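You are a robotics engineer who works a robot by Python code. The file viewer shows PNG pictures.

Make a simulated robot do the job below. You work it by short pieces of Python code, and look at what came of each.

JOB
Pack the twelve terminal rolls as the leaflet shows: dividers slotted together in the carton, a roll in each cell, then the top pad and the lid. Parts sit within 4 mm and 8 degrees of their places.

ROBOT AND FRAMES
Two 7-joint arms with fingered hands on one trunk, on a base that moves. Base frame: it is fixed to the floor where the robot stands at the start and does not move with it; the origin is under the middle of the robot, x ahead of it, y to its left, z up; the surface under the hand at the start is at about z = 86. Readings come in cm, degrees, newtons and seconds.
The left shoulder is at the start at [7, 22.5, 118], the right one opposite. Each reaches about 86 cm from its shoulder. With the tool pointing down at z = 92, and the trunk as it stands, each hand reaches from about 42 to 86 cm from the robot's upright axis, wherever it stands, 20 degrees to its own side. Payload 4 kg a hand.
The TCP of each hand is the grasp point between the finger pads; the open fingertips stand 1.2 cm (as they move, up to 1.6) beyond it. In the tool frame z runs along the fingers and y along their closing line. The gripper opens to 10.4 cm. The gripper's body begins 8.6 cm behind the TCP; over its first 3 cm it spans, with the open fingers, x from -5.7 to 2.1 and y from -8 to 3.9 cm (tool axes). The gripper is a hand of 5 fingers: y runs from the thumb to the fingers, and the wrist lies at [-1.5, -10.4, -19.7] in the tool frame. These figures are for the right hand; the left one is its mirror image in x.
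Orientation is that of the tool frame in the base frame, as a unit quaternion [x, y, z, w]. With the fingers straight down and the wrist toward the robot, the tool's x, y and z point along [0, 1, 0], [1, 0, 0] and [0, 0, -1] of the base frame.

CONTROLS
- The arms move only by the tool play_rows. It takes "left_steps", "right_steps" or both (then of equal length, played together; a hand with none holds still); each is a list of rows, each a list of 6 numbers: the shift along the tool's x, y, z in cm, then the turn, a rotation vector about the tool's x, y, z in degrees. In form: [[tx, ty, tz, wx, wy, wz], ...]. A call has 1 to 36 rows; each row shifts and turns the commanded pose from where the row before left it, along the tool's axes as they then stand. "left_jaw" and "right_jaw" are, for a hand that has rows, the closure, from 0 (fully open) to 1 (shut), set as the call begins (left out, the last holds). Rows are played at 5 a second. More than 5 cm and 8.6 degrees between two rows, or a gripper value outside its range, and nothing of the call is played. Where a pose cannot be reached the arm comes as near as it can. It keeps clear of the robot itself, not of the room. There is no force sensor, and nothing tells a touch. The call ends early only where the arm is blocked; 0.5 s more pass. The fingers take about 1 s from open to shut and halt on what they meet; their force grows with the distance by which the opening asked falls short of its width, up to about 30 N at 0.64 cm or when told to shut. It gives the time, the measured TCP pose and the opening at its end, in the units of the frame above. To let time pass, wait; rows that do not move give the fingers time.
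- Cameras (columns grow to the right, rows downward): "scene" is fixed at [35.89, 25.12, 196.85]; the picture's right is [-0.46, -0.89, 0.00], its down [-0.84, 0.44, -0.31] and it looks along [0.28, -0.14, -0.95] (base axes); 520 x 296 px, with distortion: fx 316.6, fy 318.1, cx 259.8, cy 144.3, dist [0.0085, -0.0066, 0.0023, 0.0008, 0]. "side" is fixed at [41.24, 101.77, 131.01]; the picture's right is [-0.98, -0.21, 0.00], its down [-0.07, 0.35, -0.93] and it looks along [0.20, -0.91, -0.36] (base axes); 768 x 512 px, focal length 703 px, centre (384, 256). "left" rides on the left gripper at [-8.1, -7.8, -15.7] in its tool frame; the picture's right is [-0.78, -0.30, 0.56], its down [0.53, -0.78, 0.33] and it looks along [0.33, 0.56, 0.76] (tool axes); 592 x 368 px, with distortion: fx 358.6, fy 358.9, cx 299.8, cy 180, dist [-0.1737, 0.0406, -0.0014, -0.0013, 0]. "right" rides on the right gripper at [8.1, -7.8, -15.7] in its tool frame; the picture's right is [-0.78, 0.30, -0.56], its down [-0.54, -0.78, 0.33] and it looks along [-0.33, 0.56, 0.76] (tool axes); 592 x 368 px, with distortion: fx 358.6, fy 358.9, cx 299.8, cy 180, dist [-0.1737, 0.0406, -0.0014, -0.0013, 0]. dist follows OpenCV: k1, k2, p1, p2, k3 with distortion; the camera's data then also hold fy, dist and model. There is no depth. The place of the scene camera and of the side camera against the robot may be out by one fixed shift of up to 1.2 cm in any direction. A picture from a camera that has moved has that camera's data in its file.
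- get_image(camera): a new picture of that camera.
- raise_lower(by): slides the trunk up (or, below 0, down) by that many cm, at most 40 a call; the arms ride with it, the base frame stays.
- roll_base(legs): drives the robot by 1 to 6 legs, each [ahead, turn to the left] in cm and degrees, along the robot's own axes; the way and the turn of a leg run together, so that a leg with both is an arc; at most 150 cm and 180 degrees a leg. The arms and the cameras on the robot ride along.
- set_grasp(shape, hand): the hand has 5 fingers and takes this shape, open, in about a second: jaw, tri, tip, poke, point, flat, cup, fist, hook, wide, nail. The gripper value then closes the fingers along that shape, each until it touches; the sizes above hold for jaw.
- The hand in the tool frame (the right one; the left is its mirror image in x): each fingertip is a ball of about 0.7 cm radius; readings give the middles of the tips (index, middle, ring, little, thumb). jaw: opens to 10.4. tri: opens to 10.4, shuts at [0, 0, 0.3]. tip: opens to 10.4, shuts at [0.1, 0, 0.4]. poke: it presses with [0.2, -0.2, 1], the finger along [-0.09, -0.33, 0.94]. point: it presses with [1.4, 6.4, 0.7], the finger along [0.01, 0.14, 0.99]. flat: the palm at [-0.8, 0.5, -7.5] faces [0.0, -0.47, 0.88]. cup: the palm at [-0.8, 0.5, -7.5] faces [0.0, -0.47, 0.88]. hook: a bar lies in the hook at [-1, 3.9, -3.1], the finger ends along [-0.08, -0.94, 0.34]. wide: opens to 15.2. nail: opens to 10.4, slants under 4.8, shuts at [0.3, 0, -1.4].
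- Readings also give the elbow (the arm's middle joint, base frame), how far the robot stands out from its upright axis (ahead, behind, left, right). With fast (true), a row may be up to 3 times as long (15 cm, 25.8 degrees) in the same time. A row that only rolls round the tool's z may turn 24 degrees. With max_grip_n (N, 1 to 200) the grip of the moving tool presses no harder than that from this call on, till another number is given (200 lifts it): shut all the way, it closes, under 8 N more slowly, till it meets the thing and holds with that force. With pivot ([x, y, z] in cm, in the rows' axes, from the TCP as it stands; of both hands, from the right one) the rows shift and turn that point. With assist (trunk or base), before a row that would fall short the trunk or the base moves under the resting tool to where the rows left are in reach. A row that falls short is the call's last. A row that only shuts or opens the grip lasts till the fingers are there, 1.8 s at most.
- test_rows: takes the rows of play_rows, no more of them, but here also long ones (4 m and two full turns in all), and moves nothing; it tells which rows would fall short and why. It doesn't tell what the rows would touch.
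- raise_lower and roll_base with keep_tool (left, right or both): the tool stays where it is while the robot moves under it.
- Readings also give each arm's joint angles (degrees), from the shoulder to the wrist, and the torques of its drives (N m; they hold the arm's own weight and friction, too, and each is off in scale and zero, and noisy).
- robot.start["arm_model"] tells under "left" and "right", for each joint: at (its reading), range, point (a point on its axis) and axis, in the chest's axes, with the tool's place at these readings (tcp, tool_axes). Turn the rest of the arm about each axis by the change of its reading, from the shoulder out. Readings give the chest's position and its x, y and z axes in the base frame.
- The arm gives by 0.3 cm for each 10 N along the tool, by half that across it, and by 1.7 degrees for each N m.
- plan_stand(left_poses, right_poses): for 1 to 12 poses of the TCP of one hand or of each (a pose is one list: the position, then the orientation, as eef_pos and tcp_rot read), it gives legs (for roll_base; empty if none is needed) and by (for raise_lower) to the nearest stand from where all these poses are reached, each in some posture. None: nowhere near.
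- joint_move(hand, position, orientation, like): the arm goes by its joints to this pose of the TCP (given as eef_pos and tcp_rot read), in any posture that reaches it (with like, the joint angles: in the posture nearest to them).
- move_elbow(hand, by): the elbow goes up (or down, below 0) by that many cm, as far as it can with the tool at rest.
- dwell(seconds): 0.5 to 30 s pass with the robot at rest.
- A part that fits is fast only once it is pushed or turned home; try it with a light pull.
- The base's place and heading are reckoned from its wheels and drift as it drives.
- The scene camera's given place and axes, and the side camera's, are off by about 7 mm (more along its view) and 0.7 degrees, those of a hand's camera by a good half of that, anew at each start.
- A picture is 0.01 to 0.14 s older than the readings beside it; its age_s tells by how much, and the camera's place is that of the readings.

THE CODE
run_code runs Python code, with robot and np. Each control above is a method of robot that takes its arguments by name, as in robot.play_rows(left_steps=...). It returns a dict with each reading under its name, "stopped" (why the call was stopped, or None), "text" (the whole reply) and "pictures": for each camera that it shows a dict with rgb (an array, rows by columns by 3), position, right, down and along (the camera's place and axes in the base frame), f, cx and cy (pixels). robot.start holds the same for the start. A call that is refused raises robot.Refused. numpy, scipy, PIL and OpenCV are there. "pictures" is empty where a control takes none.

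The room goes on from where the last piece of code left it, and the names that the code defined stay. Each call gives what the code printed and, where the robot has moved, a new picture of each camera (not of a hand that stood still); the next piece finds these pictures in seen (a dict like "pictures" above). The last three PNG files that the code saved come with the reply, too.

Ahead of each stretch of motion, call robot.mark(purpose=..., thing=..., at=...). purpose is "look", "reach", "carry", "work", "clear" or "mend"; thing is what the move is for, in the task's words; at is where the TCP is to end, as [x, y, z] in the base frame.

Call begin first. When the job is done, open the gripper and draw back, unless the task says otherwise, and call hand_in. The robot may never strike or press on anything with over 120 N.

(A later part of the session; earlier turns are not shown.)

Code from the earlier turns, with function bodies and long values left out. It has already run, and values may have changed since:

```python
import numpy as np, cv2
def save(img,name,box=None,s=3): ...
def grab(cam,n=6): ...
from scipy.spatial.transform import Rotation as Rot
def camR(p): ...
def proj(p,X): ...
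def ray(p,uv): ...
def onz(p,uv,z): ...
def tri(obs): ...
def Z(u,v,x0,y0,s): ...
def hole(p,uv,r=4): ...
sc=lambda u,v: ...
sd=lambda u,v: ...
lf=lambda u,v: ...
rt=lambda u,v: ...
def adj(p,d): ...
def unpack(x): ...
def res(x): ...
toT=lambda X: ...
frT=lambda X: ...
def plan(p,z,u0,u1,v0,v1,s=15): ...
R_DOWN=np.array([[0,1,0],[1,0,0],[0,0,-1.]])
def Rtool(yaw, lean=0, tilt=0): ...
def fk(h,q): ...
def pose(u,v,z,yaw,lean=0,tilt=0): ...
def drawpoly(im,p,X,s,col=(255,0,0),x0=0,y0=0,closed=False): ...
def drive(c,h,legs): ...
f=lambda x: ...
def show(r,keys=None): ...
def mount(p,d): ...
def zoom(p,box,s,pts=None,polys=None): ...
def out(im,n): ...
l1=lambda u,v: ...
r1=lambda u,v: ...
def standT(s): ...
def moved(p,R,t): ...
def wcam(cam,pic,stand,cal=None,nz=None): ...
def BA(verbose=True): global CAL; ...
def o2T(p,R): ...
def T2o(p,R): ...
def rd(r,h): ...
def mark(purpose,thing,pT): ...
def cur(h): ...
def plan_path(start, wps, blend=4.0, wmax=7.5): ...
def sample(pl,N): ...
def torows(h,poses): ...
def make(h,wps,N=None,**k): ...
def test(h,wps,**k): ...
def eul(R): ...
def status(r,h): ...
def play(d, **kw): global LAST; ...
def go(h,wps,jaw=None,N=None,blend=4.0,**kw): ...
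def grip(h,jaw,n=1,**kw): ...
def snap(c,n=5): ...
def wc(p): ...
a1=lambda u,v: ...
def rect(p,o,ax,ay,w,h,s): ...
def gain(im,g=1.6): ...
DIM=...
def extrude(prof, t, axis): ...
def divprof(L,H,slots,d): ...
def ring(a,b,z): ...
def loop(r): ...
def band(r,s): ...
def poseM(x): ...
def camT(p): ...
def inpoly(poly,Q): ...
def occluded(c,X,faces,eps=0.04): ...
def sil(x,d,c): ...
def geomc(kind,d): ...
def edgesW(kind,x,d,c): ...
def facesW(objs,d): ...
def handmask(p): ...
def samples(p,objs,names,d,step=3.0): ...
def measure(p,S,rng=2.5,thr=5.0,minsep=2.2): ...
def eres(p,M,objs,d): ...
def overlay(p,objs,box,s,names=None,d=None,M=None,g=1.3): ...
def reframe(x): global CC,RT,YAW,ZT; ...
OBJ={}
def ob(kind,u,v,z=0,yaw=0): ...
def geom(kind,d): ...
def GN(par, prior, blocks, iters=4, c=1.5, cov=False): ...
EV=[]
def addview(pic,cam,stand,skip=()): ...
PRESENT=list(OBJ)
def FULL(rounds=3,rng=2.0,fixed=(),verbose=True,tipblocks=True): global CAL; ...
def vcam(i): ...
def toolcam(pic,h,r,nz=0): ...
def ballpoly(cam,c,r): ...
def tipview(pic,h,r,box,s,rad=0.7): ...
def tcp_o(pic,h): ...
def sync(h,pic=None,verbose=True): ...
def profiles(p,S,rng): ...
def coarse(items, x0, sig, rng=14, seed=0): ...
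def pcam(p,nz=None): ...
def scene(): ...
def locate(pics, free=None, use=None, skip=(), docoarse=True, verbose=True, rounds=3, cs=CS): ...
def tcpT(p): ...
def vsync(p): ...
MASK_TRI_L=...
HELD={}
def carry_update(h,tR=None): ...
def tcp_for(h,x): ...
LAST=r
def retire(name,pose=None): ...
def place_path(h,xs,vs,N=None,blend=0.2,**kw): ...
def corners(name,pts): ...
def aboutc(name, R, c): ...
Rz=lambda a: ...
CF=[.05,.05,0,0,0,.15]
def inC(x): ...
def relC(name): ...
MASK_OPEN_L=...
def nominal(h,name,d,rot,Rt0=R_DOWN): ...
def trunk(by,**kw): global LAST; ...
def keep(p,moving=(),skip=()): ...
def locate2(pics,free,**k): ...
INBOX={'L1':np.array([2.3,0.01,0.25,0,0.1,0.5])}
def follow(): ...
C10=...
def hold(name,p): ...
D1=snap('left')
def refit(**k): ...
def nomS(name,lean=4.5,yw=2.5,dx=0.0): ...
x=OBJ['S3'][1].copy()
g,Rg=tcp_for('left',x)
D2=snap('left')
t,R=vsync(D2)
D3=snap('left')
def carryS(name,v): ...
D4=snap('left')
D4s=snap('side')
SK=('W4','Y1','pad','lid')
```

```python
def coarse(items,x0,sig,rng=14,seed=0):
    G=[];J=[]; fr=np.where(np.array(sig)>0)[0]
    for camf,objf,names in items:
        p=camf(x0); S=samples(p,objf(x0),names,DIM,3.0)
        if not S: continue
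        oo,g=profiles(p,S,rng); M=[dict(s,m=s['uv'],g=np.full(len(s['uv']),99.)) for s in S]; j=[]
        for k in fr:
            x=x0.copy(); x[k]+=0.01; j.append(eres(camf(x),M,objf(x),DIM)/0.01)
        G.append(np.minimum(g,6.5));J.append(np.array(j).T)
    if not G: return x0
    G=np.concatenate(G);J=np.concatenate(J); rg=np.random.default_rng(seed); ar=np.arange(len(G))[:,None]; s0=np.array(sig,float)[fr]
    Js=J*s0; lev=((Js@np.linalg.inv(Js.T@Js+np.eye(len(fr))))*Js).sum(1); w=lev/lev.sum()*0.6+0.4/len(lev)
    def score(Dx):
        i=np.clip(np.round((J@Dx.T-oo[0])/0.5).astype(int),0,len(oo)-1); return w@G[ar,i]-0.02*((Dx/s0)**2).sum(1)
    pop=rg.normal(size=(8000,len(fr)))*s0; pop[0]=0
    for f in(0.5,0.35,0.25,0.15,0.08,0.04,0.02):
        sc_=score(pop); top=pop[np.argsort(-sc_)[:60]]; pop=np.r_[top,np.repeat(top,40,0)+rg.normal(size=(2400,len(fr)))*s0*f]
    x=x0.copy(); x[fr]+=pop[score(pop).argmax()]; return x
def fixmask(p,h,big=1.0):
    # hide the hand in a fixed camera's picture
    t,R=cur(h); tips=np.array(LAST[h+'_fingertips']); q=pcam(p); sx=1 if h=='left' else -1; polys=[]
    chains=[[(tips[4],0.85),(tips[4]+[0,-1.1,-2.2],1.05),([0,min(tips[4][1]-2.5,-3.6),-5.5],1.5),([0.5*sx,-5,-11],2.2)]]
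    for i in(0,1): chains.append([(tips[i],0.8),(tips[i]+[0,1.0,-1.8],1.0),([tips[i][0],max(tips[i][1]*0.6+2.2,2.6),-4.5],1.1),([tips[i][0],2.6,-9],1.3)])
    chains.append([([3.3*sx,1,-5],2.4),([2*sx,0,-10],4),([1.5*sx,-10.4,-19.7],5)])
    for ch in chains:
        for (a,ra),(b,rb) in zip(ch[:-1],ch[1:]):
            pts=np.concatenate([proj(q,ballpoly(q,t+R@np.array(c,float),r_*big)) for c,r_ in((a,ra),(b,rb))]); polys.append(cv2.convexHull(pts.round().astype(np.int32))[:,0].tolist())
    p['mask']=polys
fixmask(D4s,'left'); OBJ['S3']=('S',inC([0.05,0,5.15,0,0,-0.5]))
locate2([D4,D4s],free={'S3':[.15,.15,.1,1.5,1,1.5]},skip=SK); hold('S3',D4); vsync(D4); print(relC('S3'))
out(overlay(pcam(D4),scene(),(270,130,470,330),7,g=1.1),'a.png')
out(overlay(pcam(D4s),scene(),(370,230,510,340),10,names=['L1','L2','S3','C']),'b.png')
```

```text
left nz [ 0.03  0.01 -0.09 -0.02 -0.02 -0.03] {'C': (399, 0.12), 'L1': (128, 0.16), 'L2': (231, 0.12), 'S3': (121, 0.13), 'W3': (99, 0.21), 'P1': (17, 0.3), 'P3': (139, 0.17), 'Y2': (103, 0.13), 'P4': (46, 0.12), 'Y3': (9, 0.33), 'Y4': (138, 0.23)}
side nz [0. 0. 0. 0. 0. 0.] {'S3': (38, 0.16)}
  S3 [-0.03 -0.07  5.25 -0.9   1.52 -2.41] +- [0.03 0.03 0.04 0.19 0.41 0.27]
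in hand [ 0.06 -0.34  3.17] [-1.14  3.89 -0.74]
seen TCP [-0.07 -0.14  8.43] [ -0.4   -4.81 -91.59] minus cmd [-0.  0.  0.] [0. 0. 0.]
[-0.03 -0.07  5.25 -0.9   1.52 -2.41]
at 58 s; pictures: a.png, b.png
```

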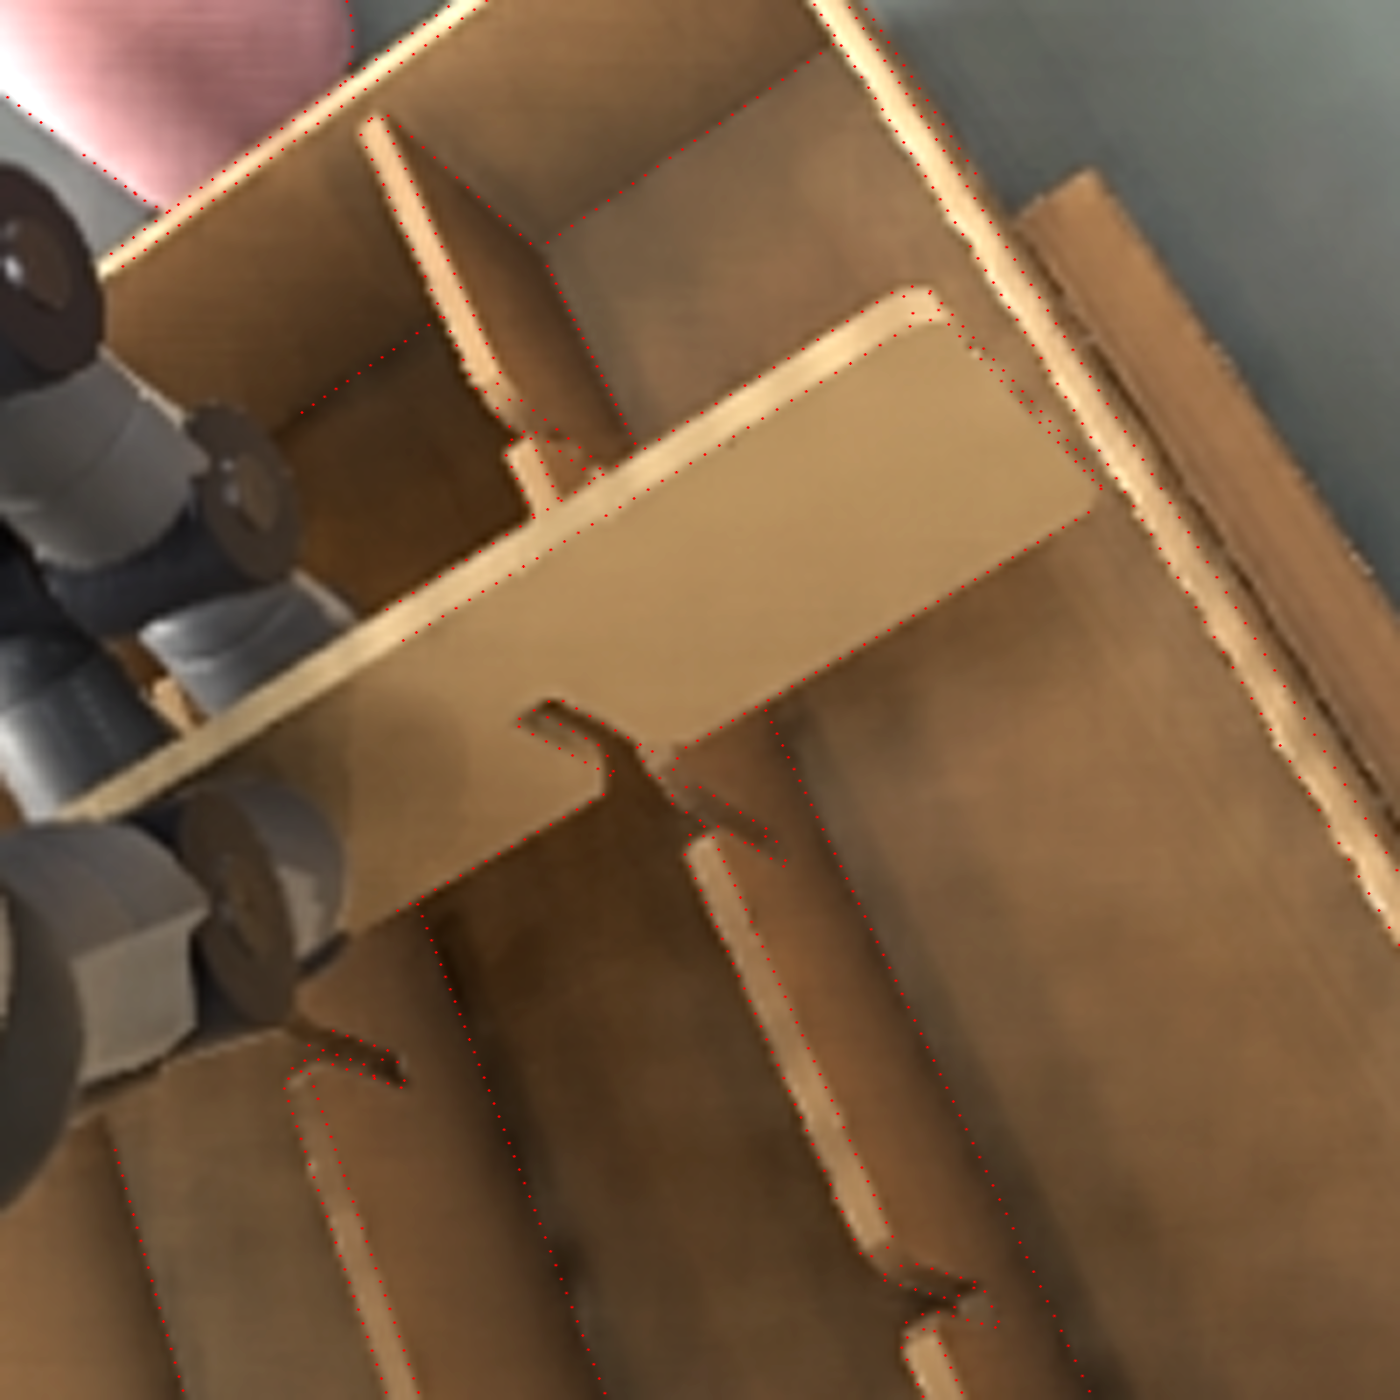

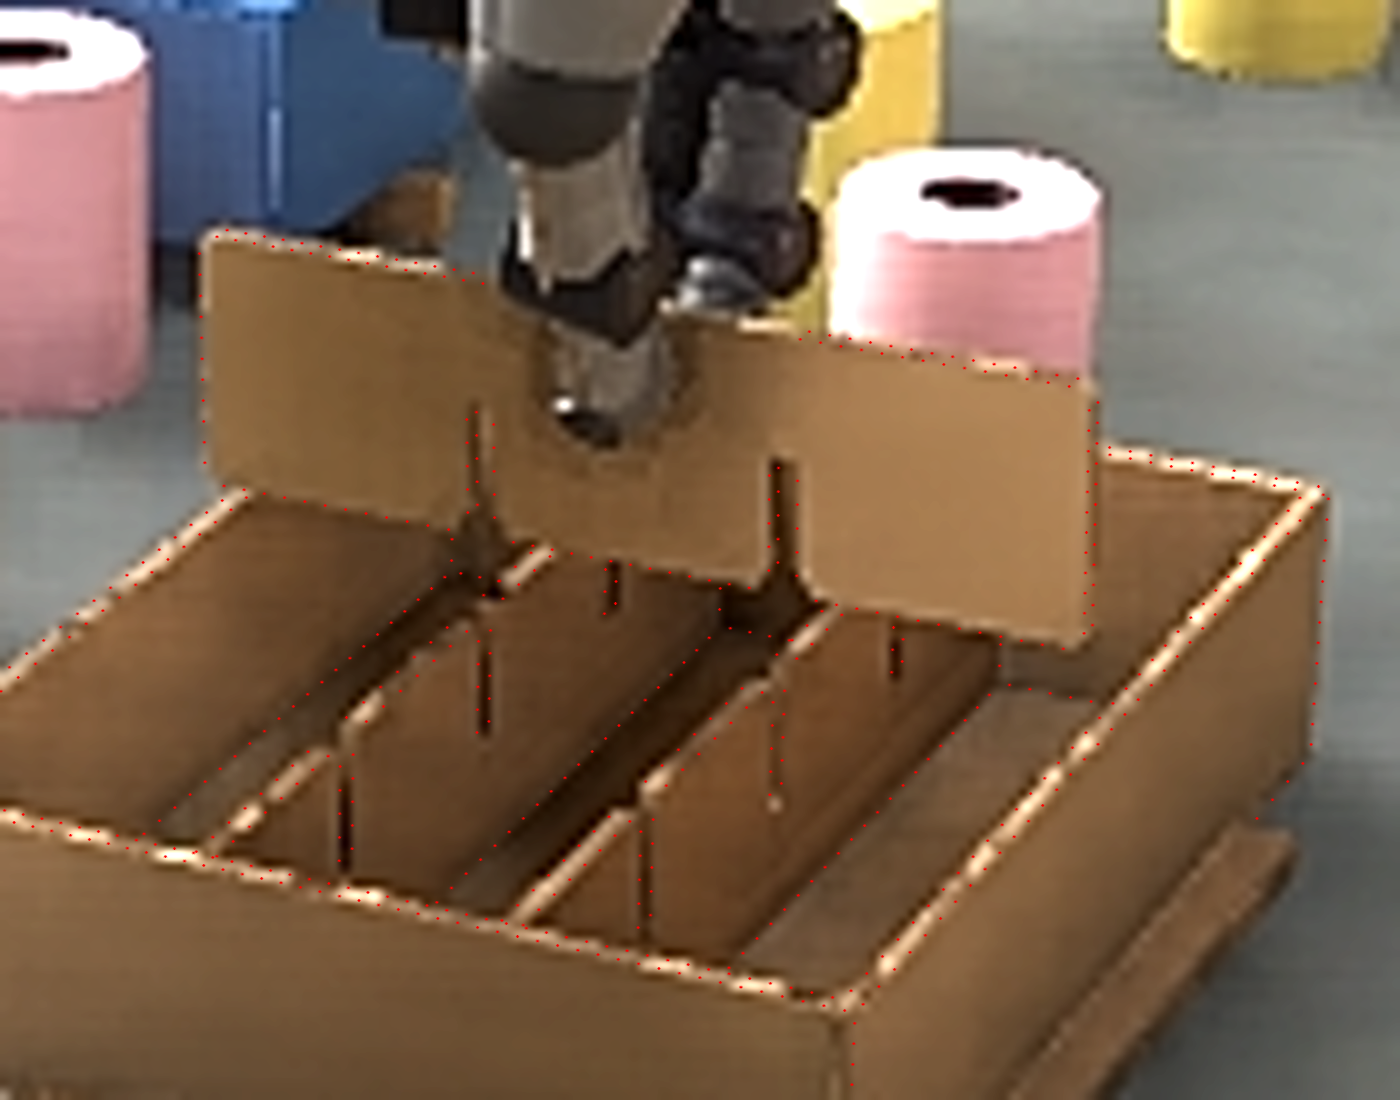

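```python
def lookS(name,sig=[.1,.1,.08,.8,.8,.8],extra={},show=True,co=True):
    p=snap('left'); s=snap('side'); p['mask']=MASK_TRI_L; fixmask(s,'left')
    locate([p,s],free={name:sig,'C':CF},skip=SK,verbose=False); follow()
    locate([p,s],free={name:sig,'C':CF,**extra},skip=SK,docoarse=False); hold(name,p); vsync(p); print(name,relC(name),{k:relC(k) for k in extra})
    if show:
        out(overlay(pcam(p),scene(),(260,110,480,330),6.5,g=1.1),'a.png')
        out(overlay(pcam(s),scene(),(350,230,510,350),9,names=[k for k in list(INBOX)+[name,'C']]),'b.png')
    return p,s
place_path('left',[inC([0.03,0.0,4.5,0,0,0])],[0.3],N=4)
D5,D5s=lookS('S3')
```

```text
left t 59.0 at [ 0.09 -0.15  7.74] rot [  1.3   -4.   -89.22] err [ 0.18 -0.02  0.05] [-0.1  -0.18  0.08] w 0.07 elbow [-12.  35.  41.] q [85.8, 51.6, -117.0, 109.9, 109.4, -28.2, -50.2]  
left nz [ 0.02  0.01 -0.11 -0.05 -0.03  0.04] {'C': (440, 0.11), 'L1': (107, 0.18), 'L2': (253, 0.12), 'S3': (122, 0.13), 'W3': (95, 0.2), 'P1': (11, 0.47), 'P3': (140, 0.21), 'Y2': (135, 0.15), 'P4': (29, 0.14), 'Y4': (71, 0.24)}
side nz [0. 0. 0. 0. 0. 0.] {'C': (75, 0.34), 'S3': (40, 0.12)}
  S3 [ 0.03 -0.08  4.57 -0.02 -0.11 -0.12] +- [0.03 0.02 0.04 0.19 0.38 0.25]
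  C [0.02 0.02 0.   0.   0.   0.02] +- [0.   0.01 0.   0.   0.   0.03]
in hand [ 0.06 -0.34  3.17] [-1.29  3.93 -0.78]
seen TCP [-0.1  -0.2   7.76] [  1.37  -3.96 -89.38] minus cmd [-0.   -0.07  0.07] [-0.06 -0.25 -0.07]
S3 [ 0.01 -0.1   4.57 -0.02 -0.11 -0.14] {}
at 59 s; pictures: scene, left, side, a.png, b.png
```

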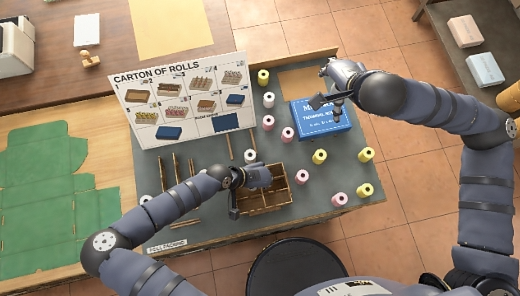

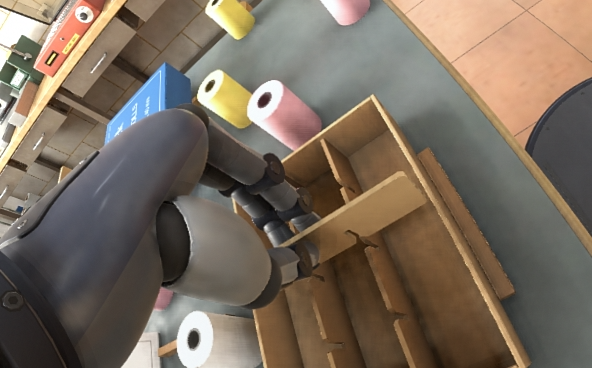

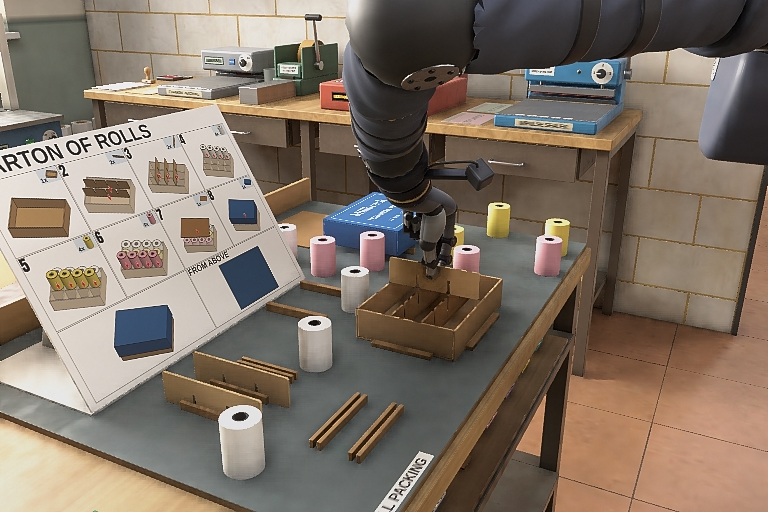

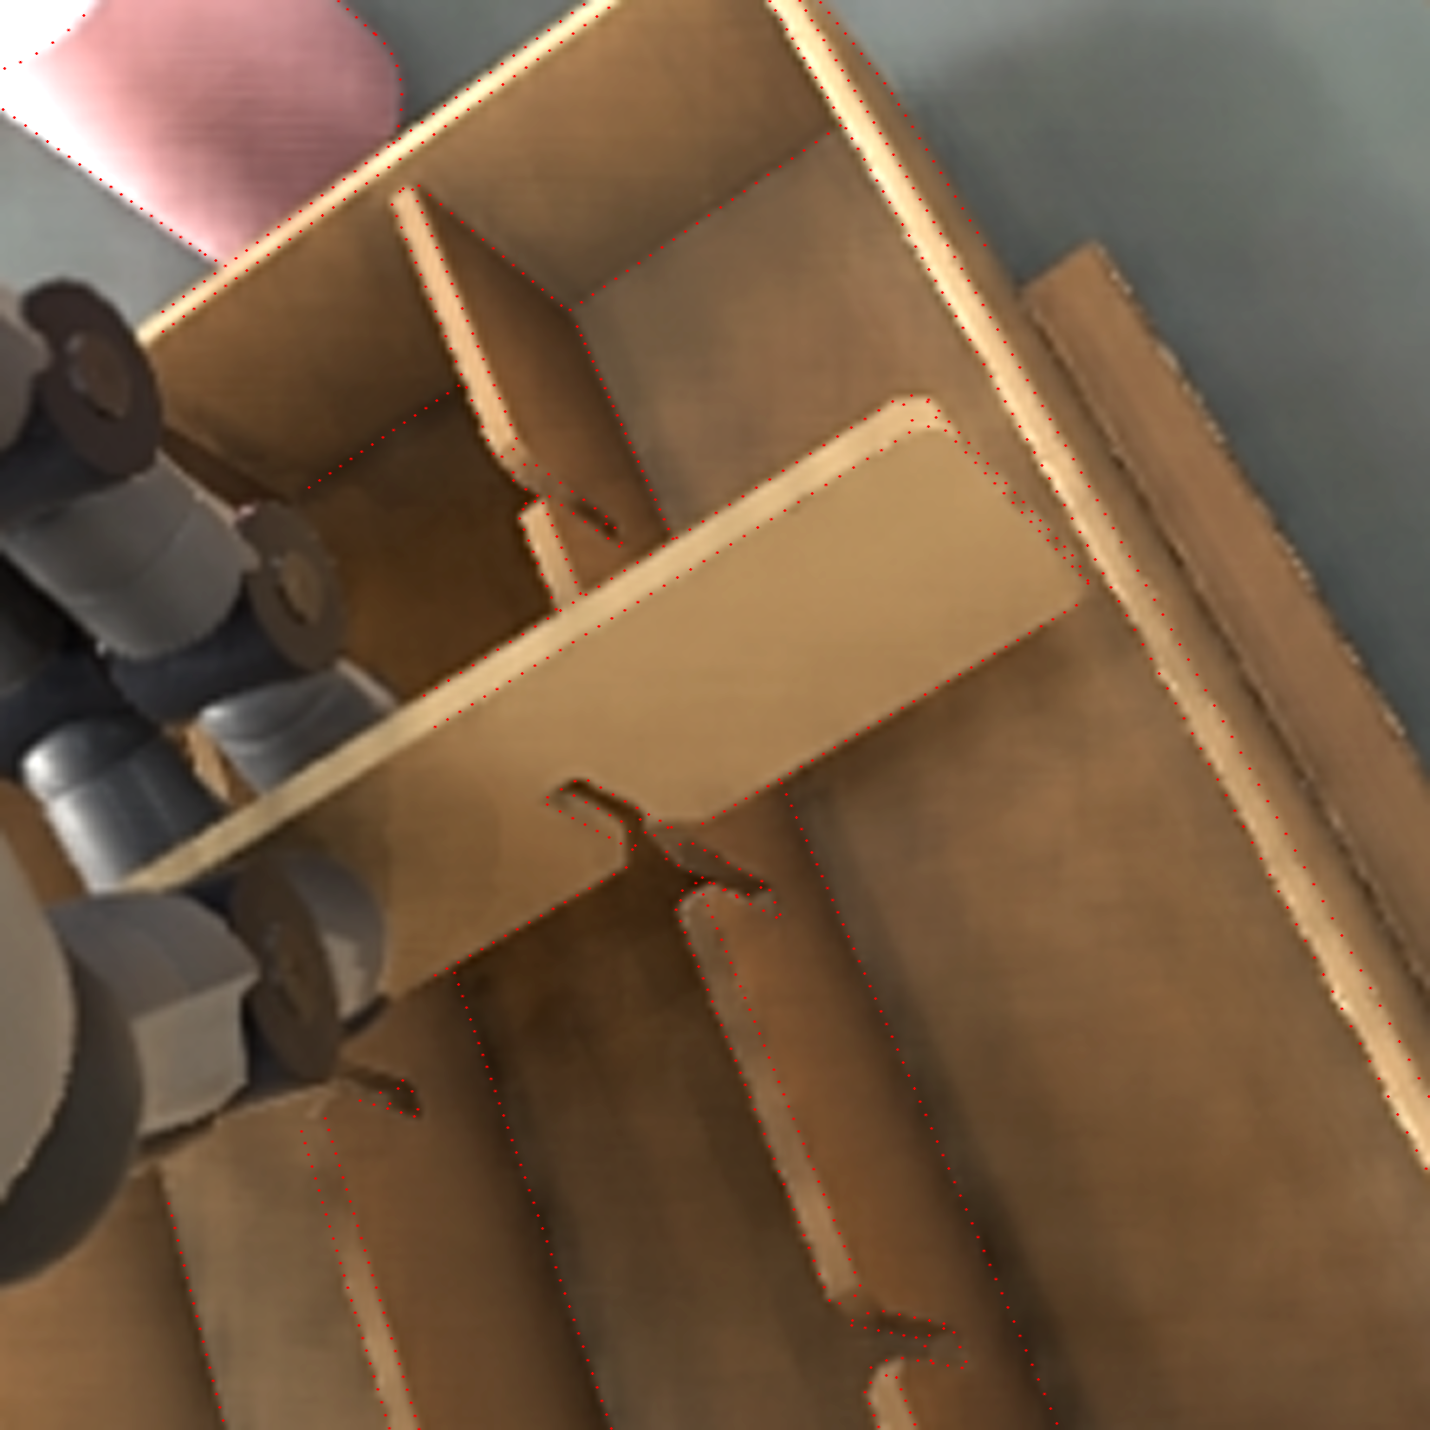

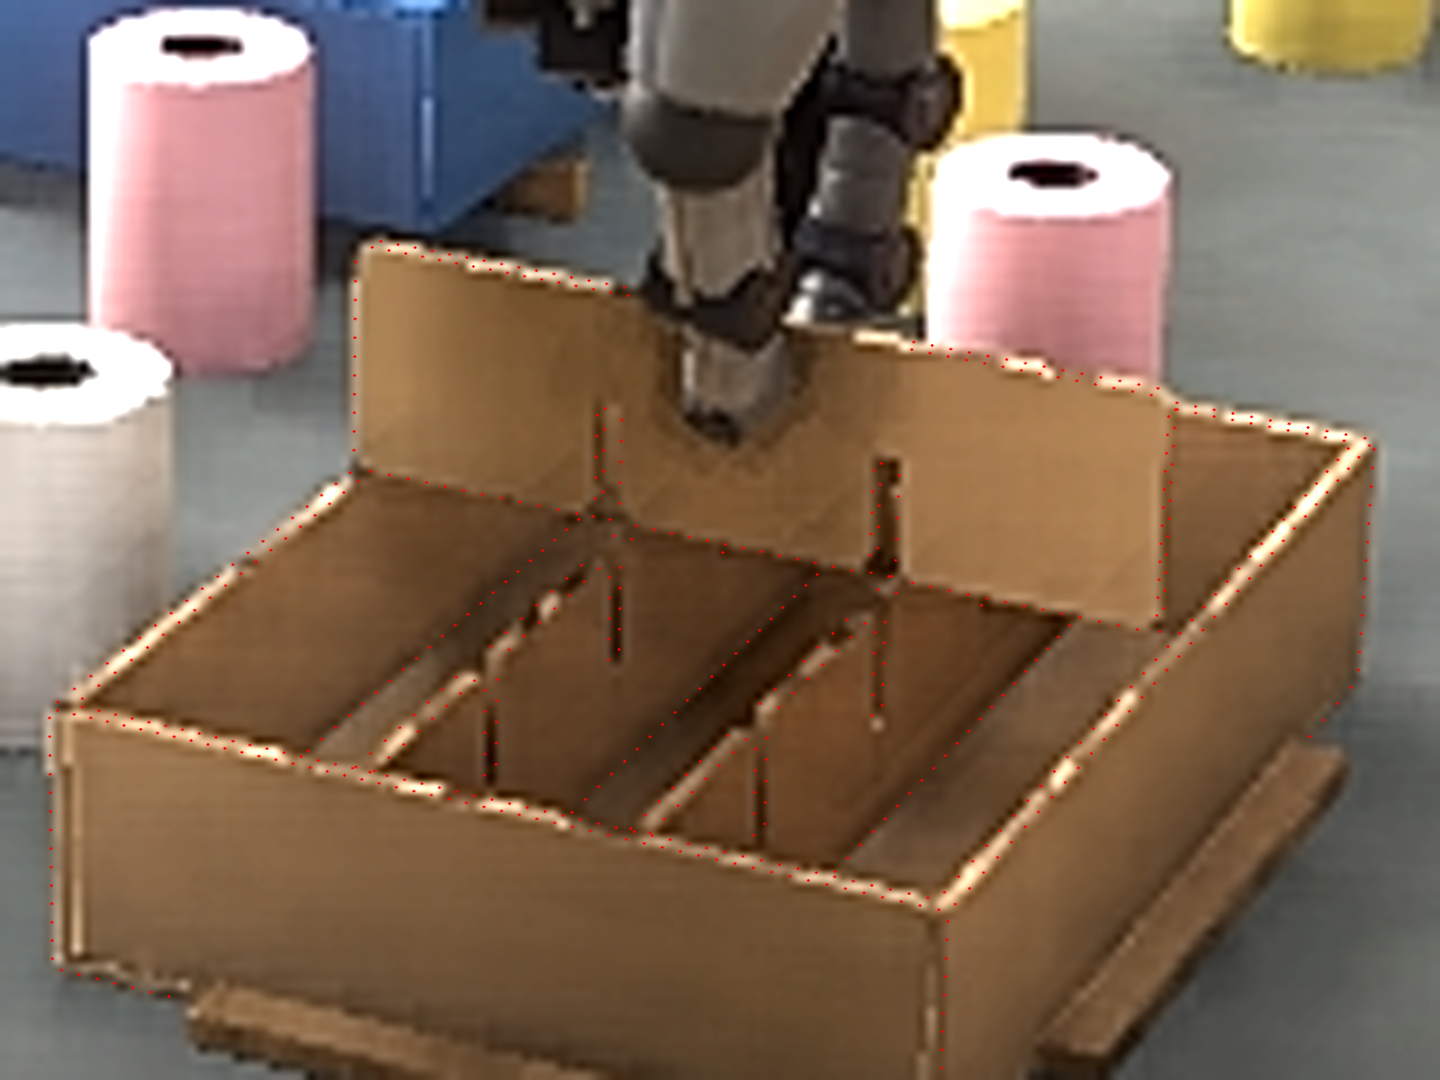

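```python
place_path('left',[inC([0.01,0.01,4.35,0,0,0]),inC([0.01,0.01,3.55,0,0,0])],[0.15,0.3],blend=0.05)
LS=[.05,.05,0,0,.5,.3]
D6,D6s=lookS('S3',extra={'L1':LS,'L2':LS})
```

```text
left t 60.5 at [-0.14  0.    6.69] rot [  1.3   -4.   -89.22] err [-0.04  0.09 -0.05] [-0.06 -0.04  0.02] w 0.11 elbow [-13.  35.  41.] q [84.2, 51.5, -116.8, 109.1, 109.2, -27.6, -51.3]  
left nz [ 0.1  -0.06  0.02  0.04  0.01  0.1 ] {'C': (436, 0.11), 'L1': (99, 0.1), 'L2': (274, 0.09), 'S3': (120, 0.15), 'W3': (95, 0.19), 'P3': (139, 0.18), 'Y2': (135, 0.15), 'P4': (22, 0.11), 'Y4': (50, 0.25)}
side nz [0. 0. 0. 0. 0. 0.] {'C': (71, 0.3), 'L1': (12, 0.14), 'L2': (14, 0.12), 'S3': (37, 0.17)}
  S3 [-0.06  0.08  3.53  0.45 -0.1  -0.12] +- [0.03 0.03 0.04 0.2  0.38 0.25]
  C [-0.02  0.03  0.    0.    0.   -0.  ] +- [0.01 0.01 0.   0.   0.   0.04]
  L1 [2.26 0.02 0.25 0.   0.38 0.48] +- [0.02 0.02 0.   0.   0.2  0.19]
  L2 [-2.15  0.02  0.25 -0.   -1.08 -0.05] +- [0.01 0.02 0.   0.   0.15 0.05]
in hand [ 0.04 -0.32  3.18] [-1.3   4.37 -0.77]
seen TCP [-0.18 -0.02  6.72] [  1.37  -3.93 -89.4 ] minus cmd [-0.08  0.07 -0.02] [ 0.01 -0.11 -0.15]
S3 [-0.04  0.05  3.53  0.45 -0.1  -0.11] {'L1': array([ 2.29, -0.01,  0.25,  0.  ,  0.38,  0.48]), 'L2': array([-2.12, -0.  ,  0.25, -0.  , -1.08, -0.04])}
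at 60 s; pictures: scene, left, side, a.png, b.png
```

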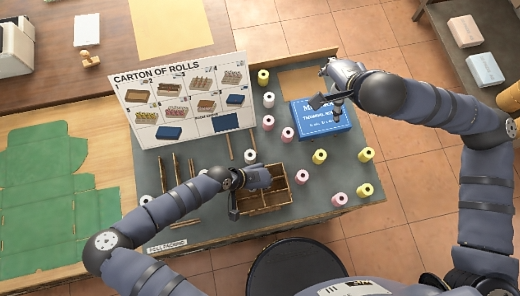

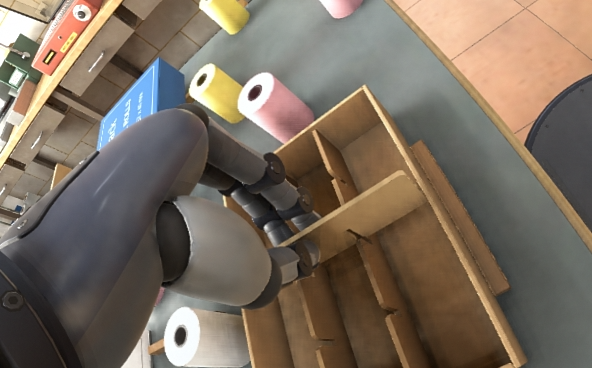

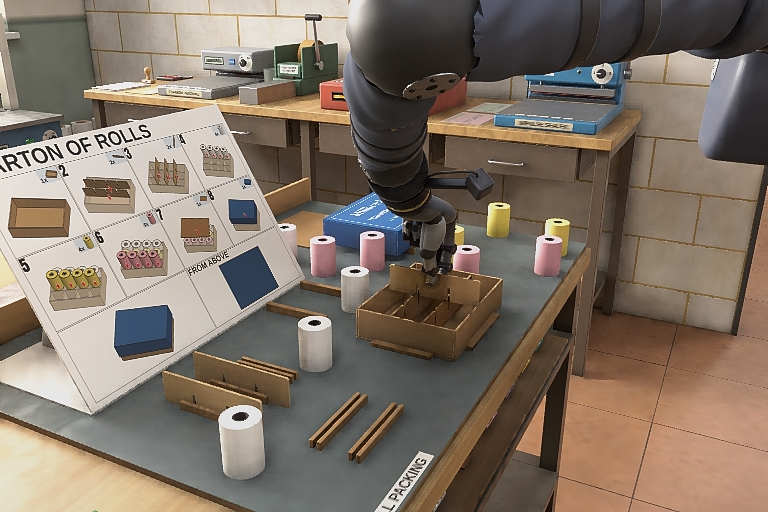

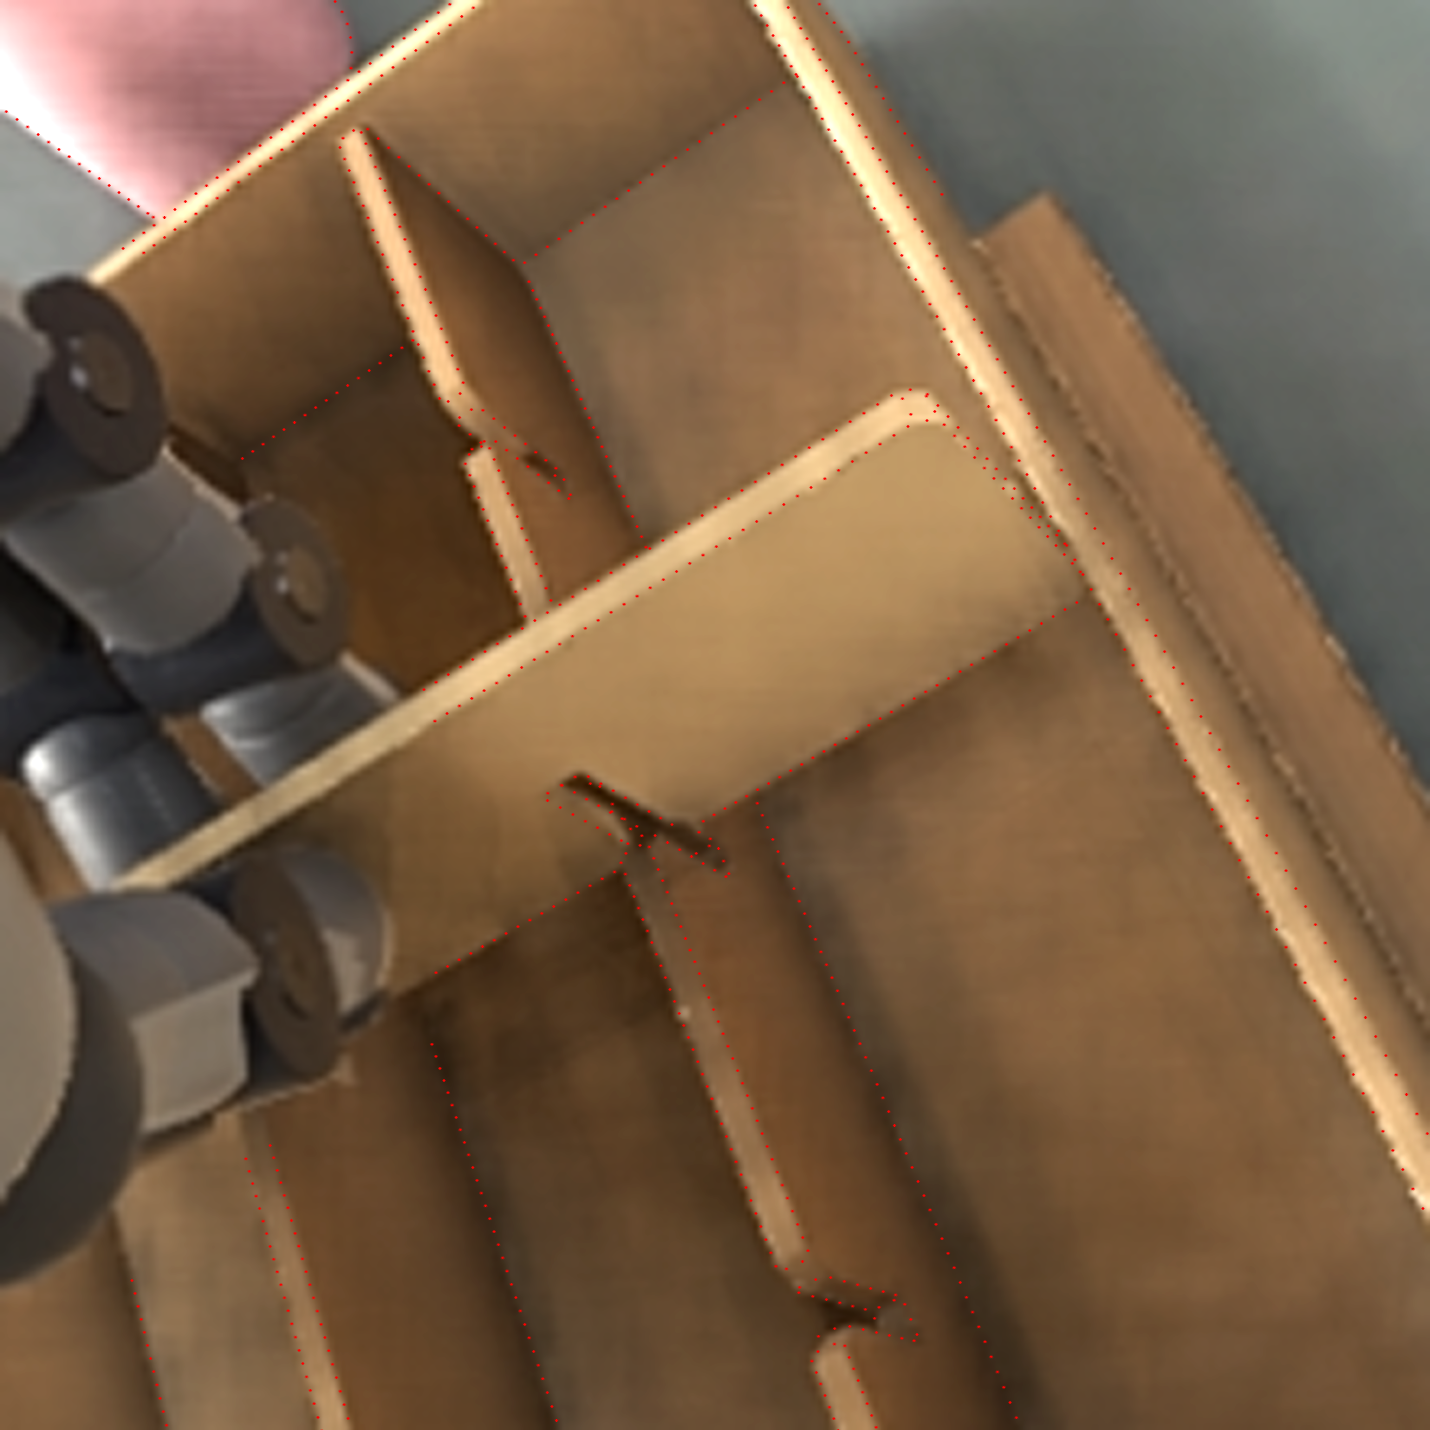

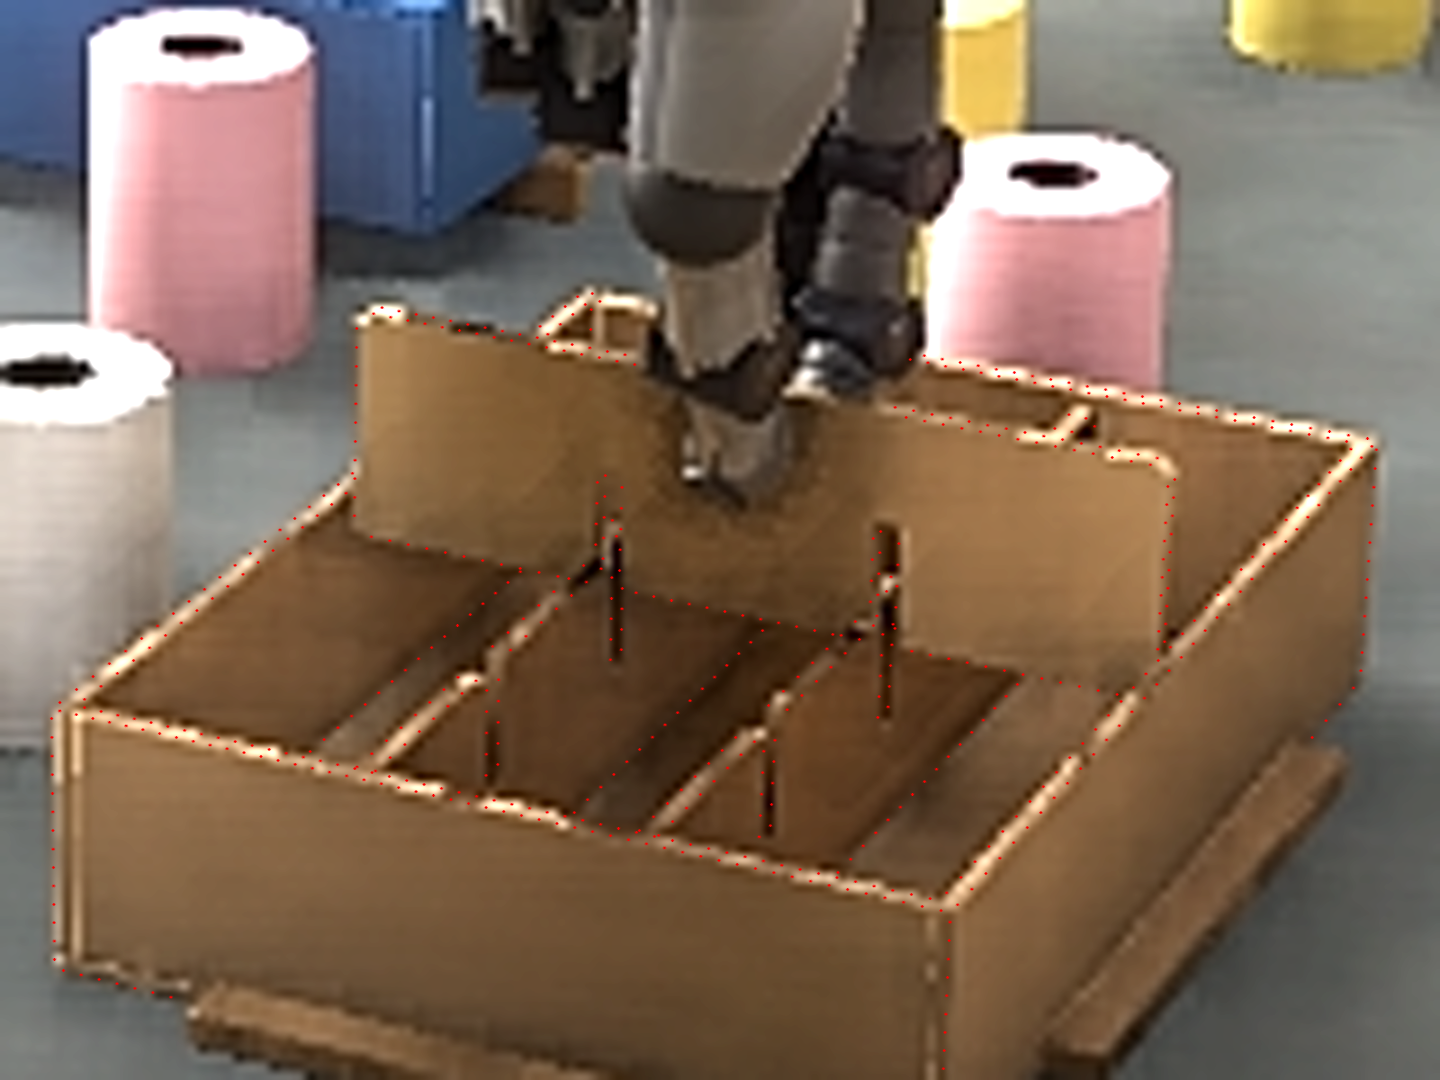

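```python
def setin(*ks):
    for k in ks: INBOX[k]=relC(k)
setin('L1','L2')
place_path('left',[inC([0.02,0.01,2.3,0,0,0]),inC([0.02,0.01,1.5,0,0,0])],[0.5,0.3],blend=0.05)
D7,D7s=lookS('S3',extra={'L1':[.05,.05,0,0,1,.3],'L2':[.09,.05,0,0,1.5,.3]})
```

```text
left t 62.2 at [-0.05 -0.12  4.66] rot [  1.11  -4.37 -89.11] err [ 0.06 -0.08 -0.03] [0.01 0.16 0.16] w 0.11 elbow [-12.  35.  39.] q [80.6, 50.6, -116.1, 106.7, 109.5, -26.2, -53.7]  
left nz [ 0.07 -0.06 -0.02 -0.01  0.01  0.09] {'C': (441, 0.11), 'L1': (89, 0.09), 'L2': (98, 0.31), 'S3': (107, 0.16), 'W3': (79, 0.21), 'P3': (137, 0.2), 'Y2': (139, 0.16), 'Y4': (32, 0.21)}
side nz [0. 0. 0. 0. 0. 0.] {'C': (66, 0.34), 'L1': (6, 0.39), 'L2': (7, 0.21), 'S3': (28, 0.21)}
  S3 [-0.04  0.08  1.45  0.28 -0.13  0.18] +- [0.03 0.03 0.05 0.22 0.45 0.29]
  C [-0.03  0.02  0.    0.    0.   -0.01] +- [0.01 0.01 0.   0.   0.   0.04]
  L1 [2.25 0.05 0.25 0.   0.41 0.54] +- [0.02 0.02 0.   0.   0.23 0.21]
  L2 [-2.15  0.02  0.25 -0.   -1.8   0.03] +- [0.01 0.03 0.   0.   0.36 0.1 ]
in hand [ 0.04 -0.34  3.15] [-1.15  4.45 -0.71]
seen TCP [-0.15 -0.04  4.62] [  1.26  -4.19 -89.16] minus cmd [-0.03  0.   -0.08] [0.2  0.01 0.12]
S3 [-0.02  0.06  1.45  0.28 -0.13  0.19] {'L1': array([2.28, 0.04, 0.25, 0.  , 0.41, 0.55]), 'L2': array([-2.13,  0.  ,  0.25, -0.  , -1.8 ,  0.03])}
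at 62 s; pictures: scene, left, side, a.png, b.png
```

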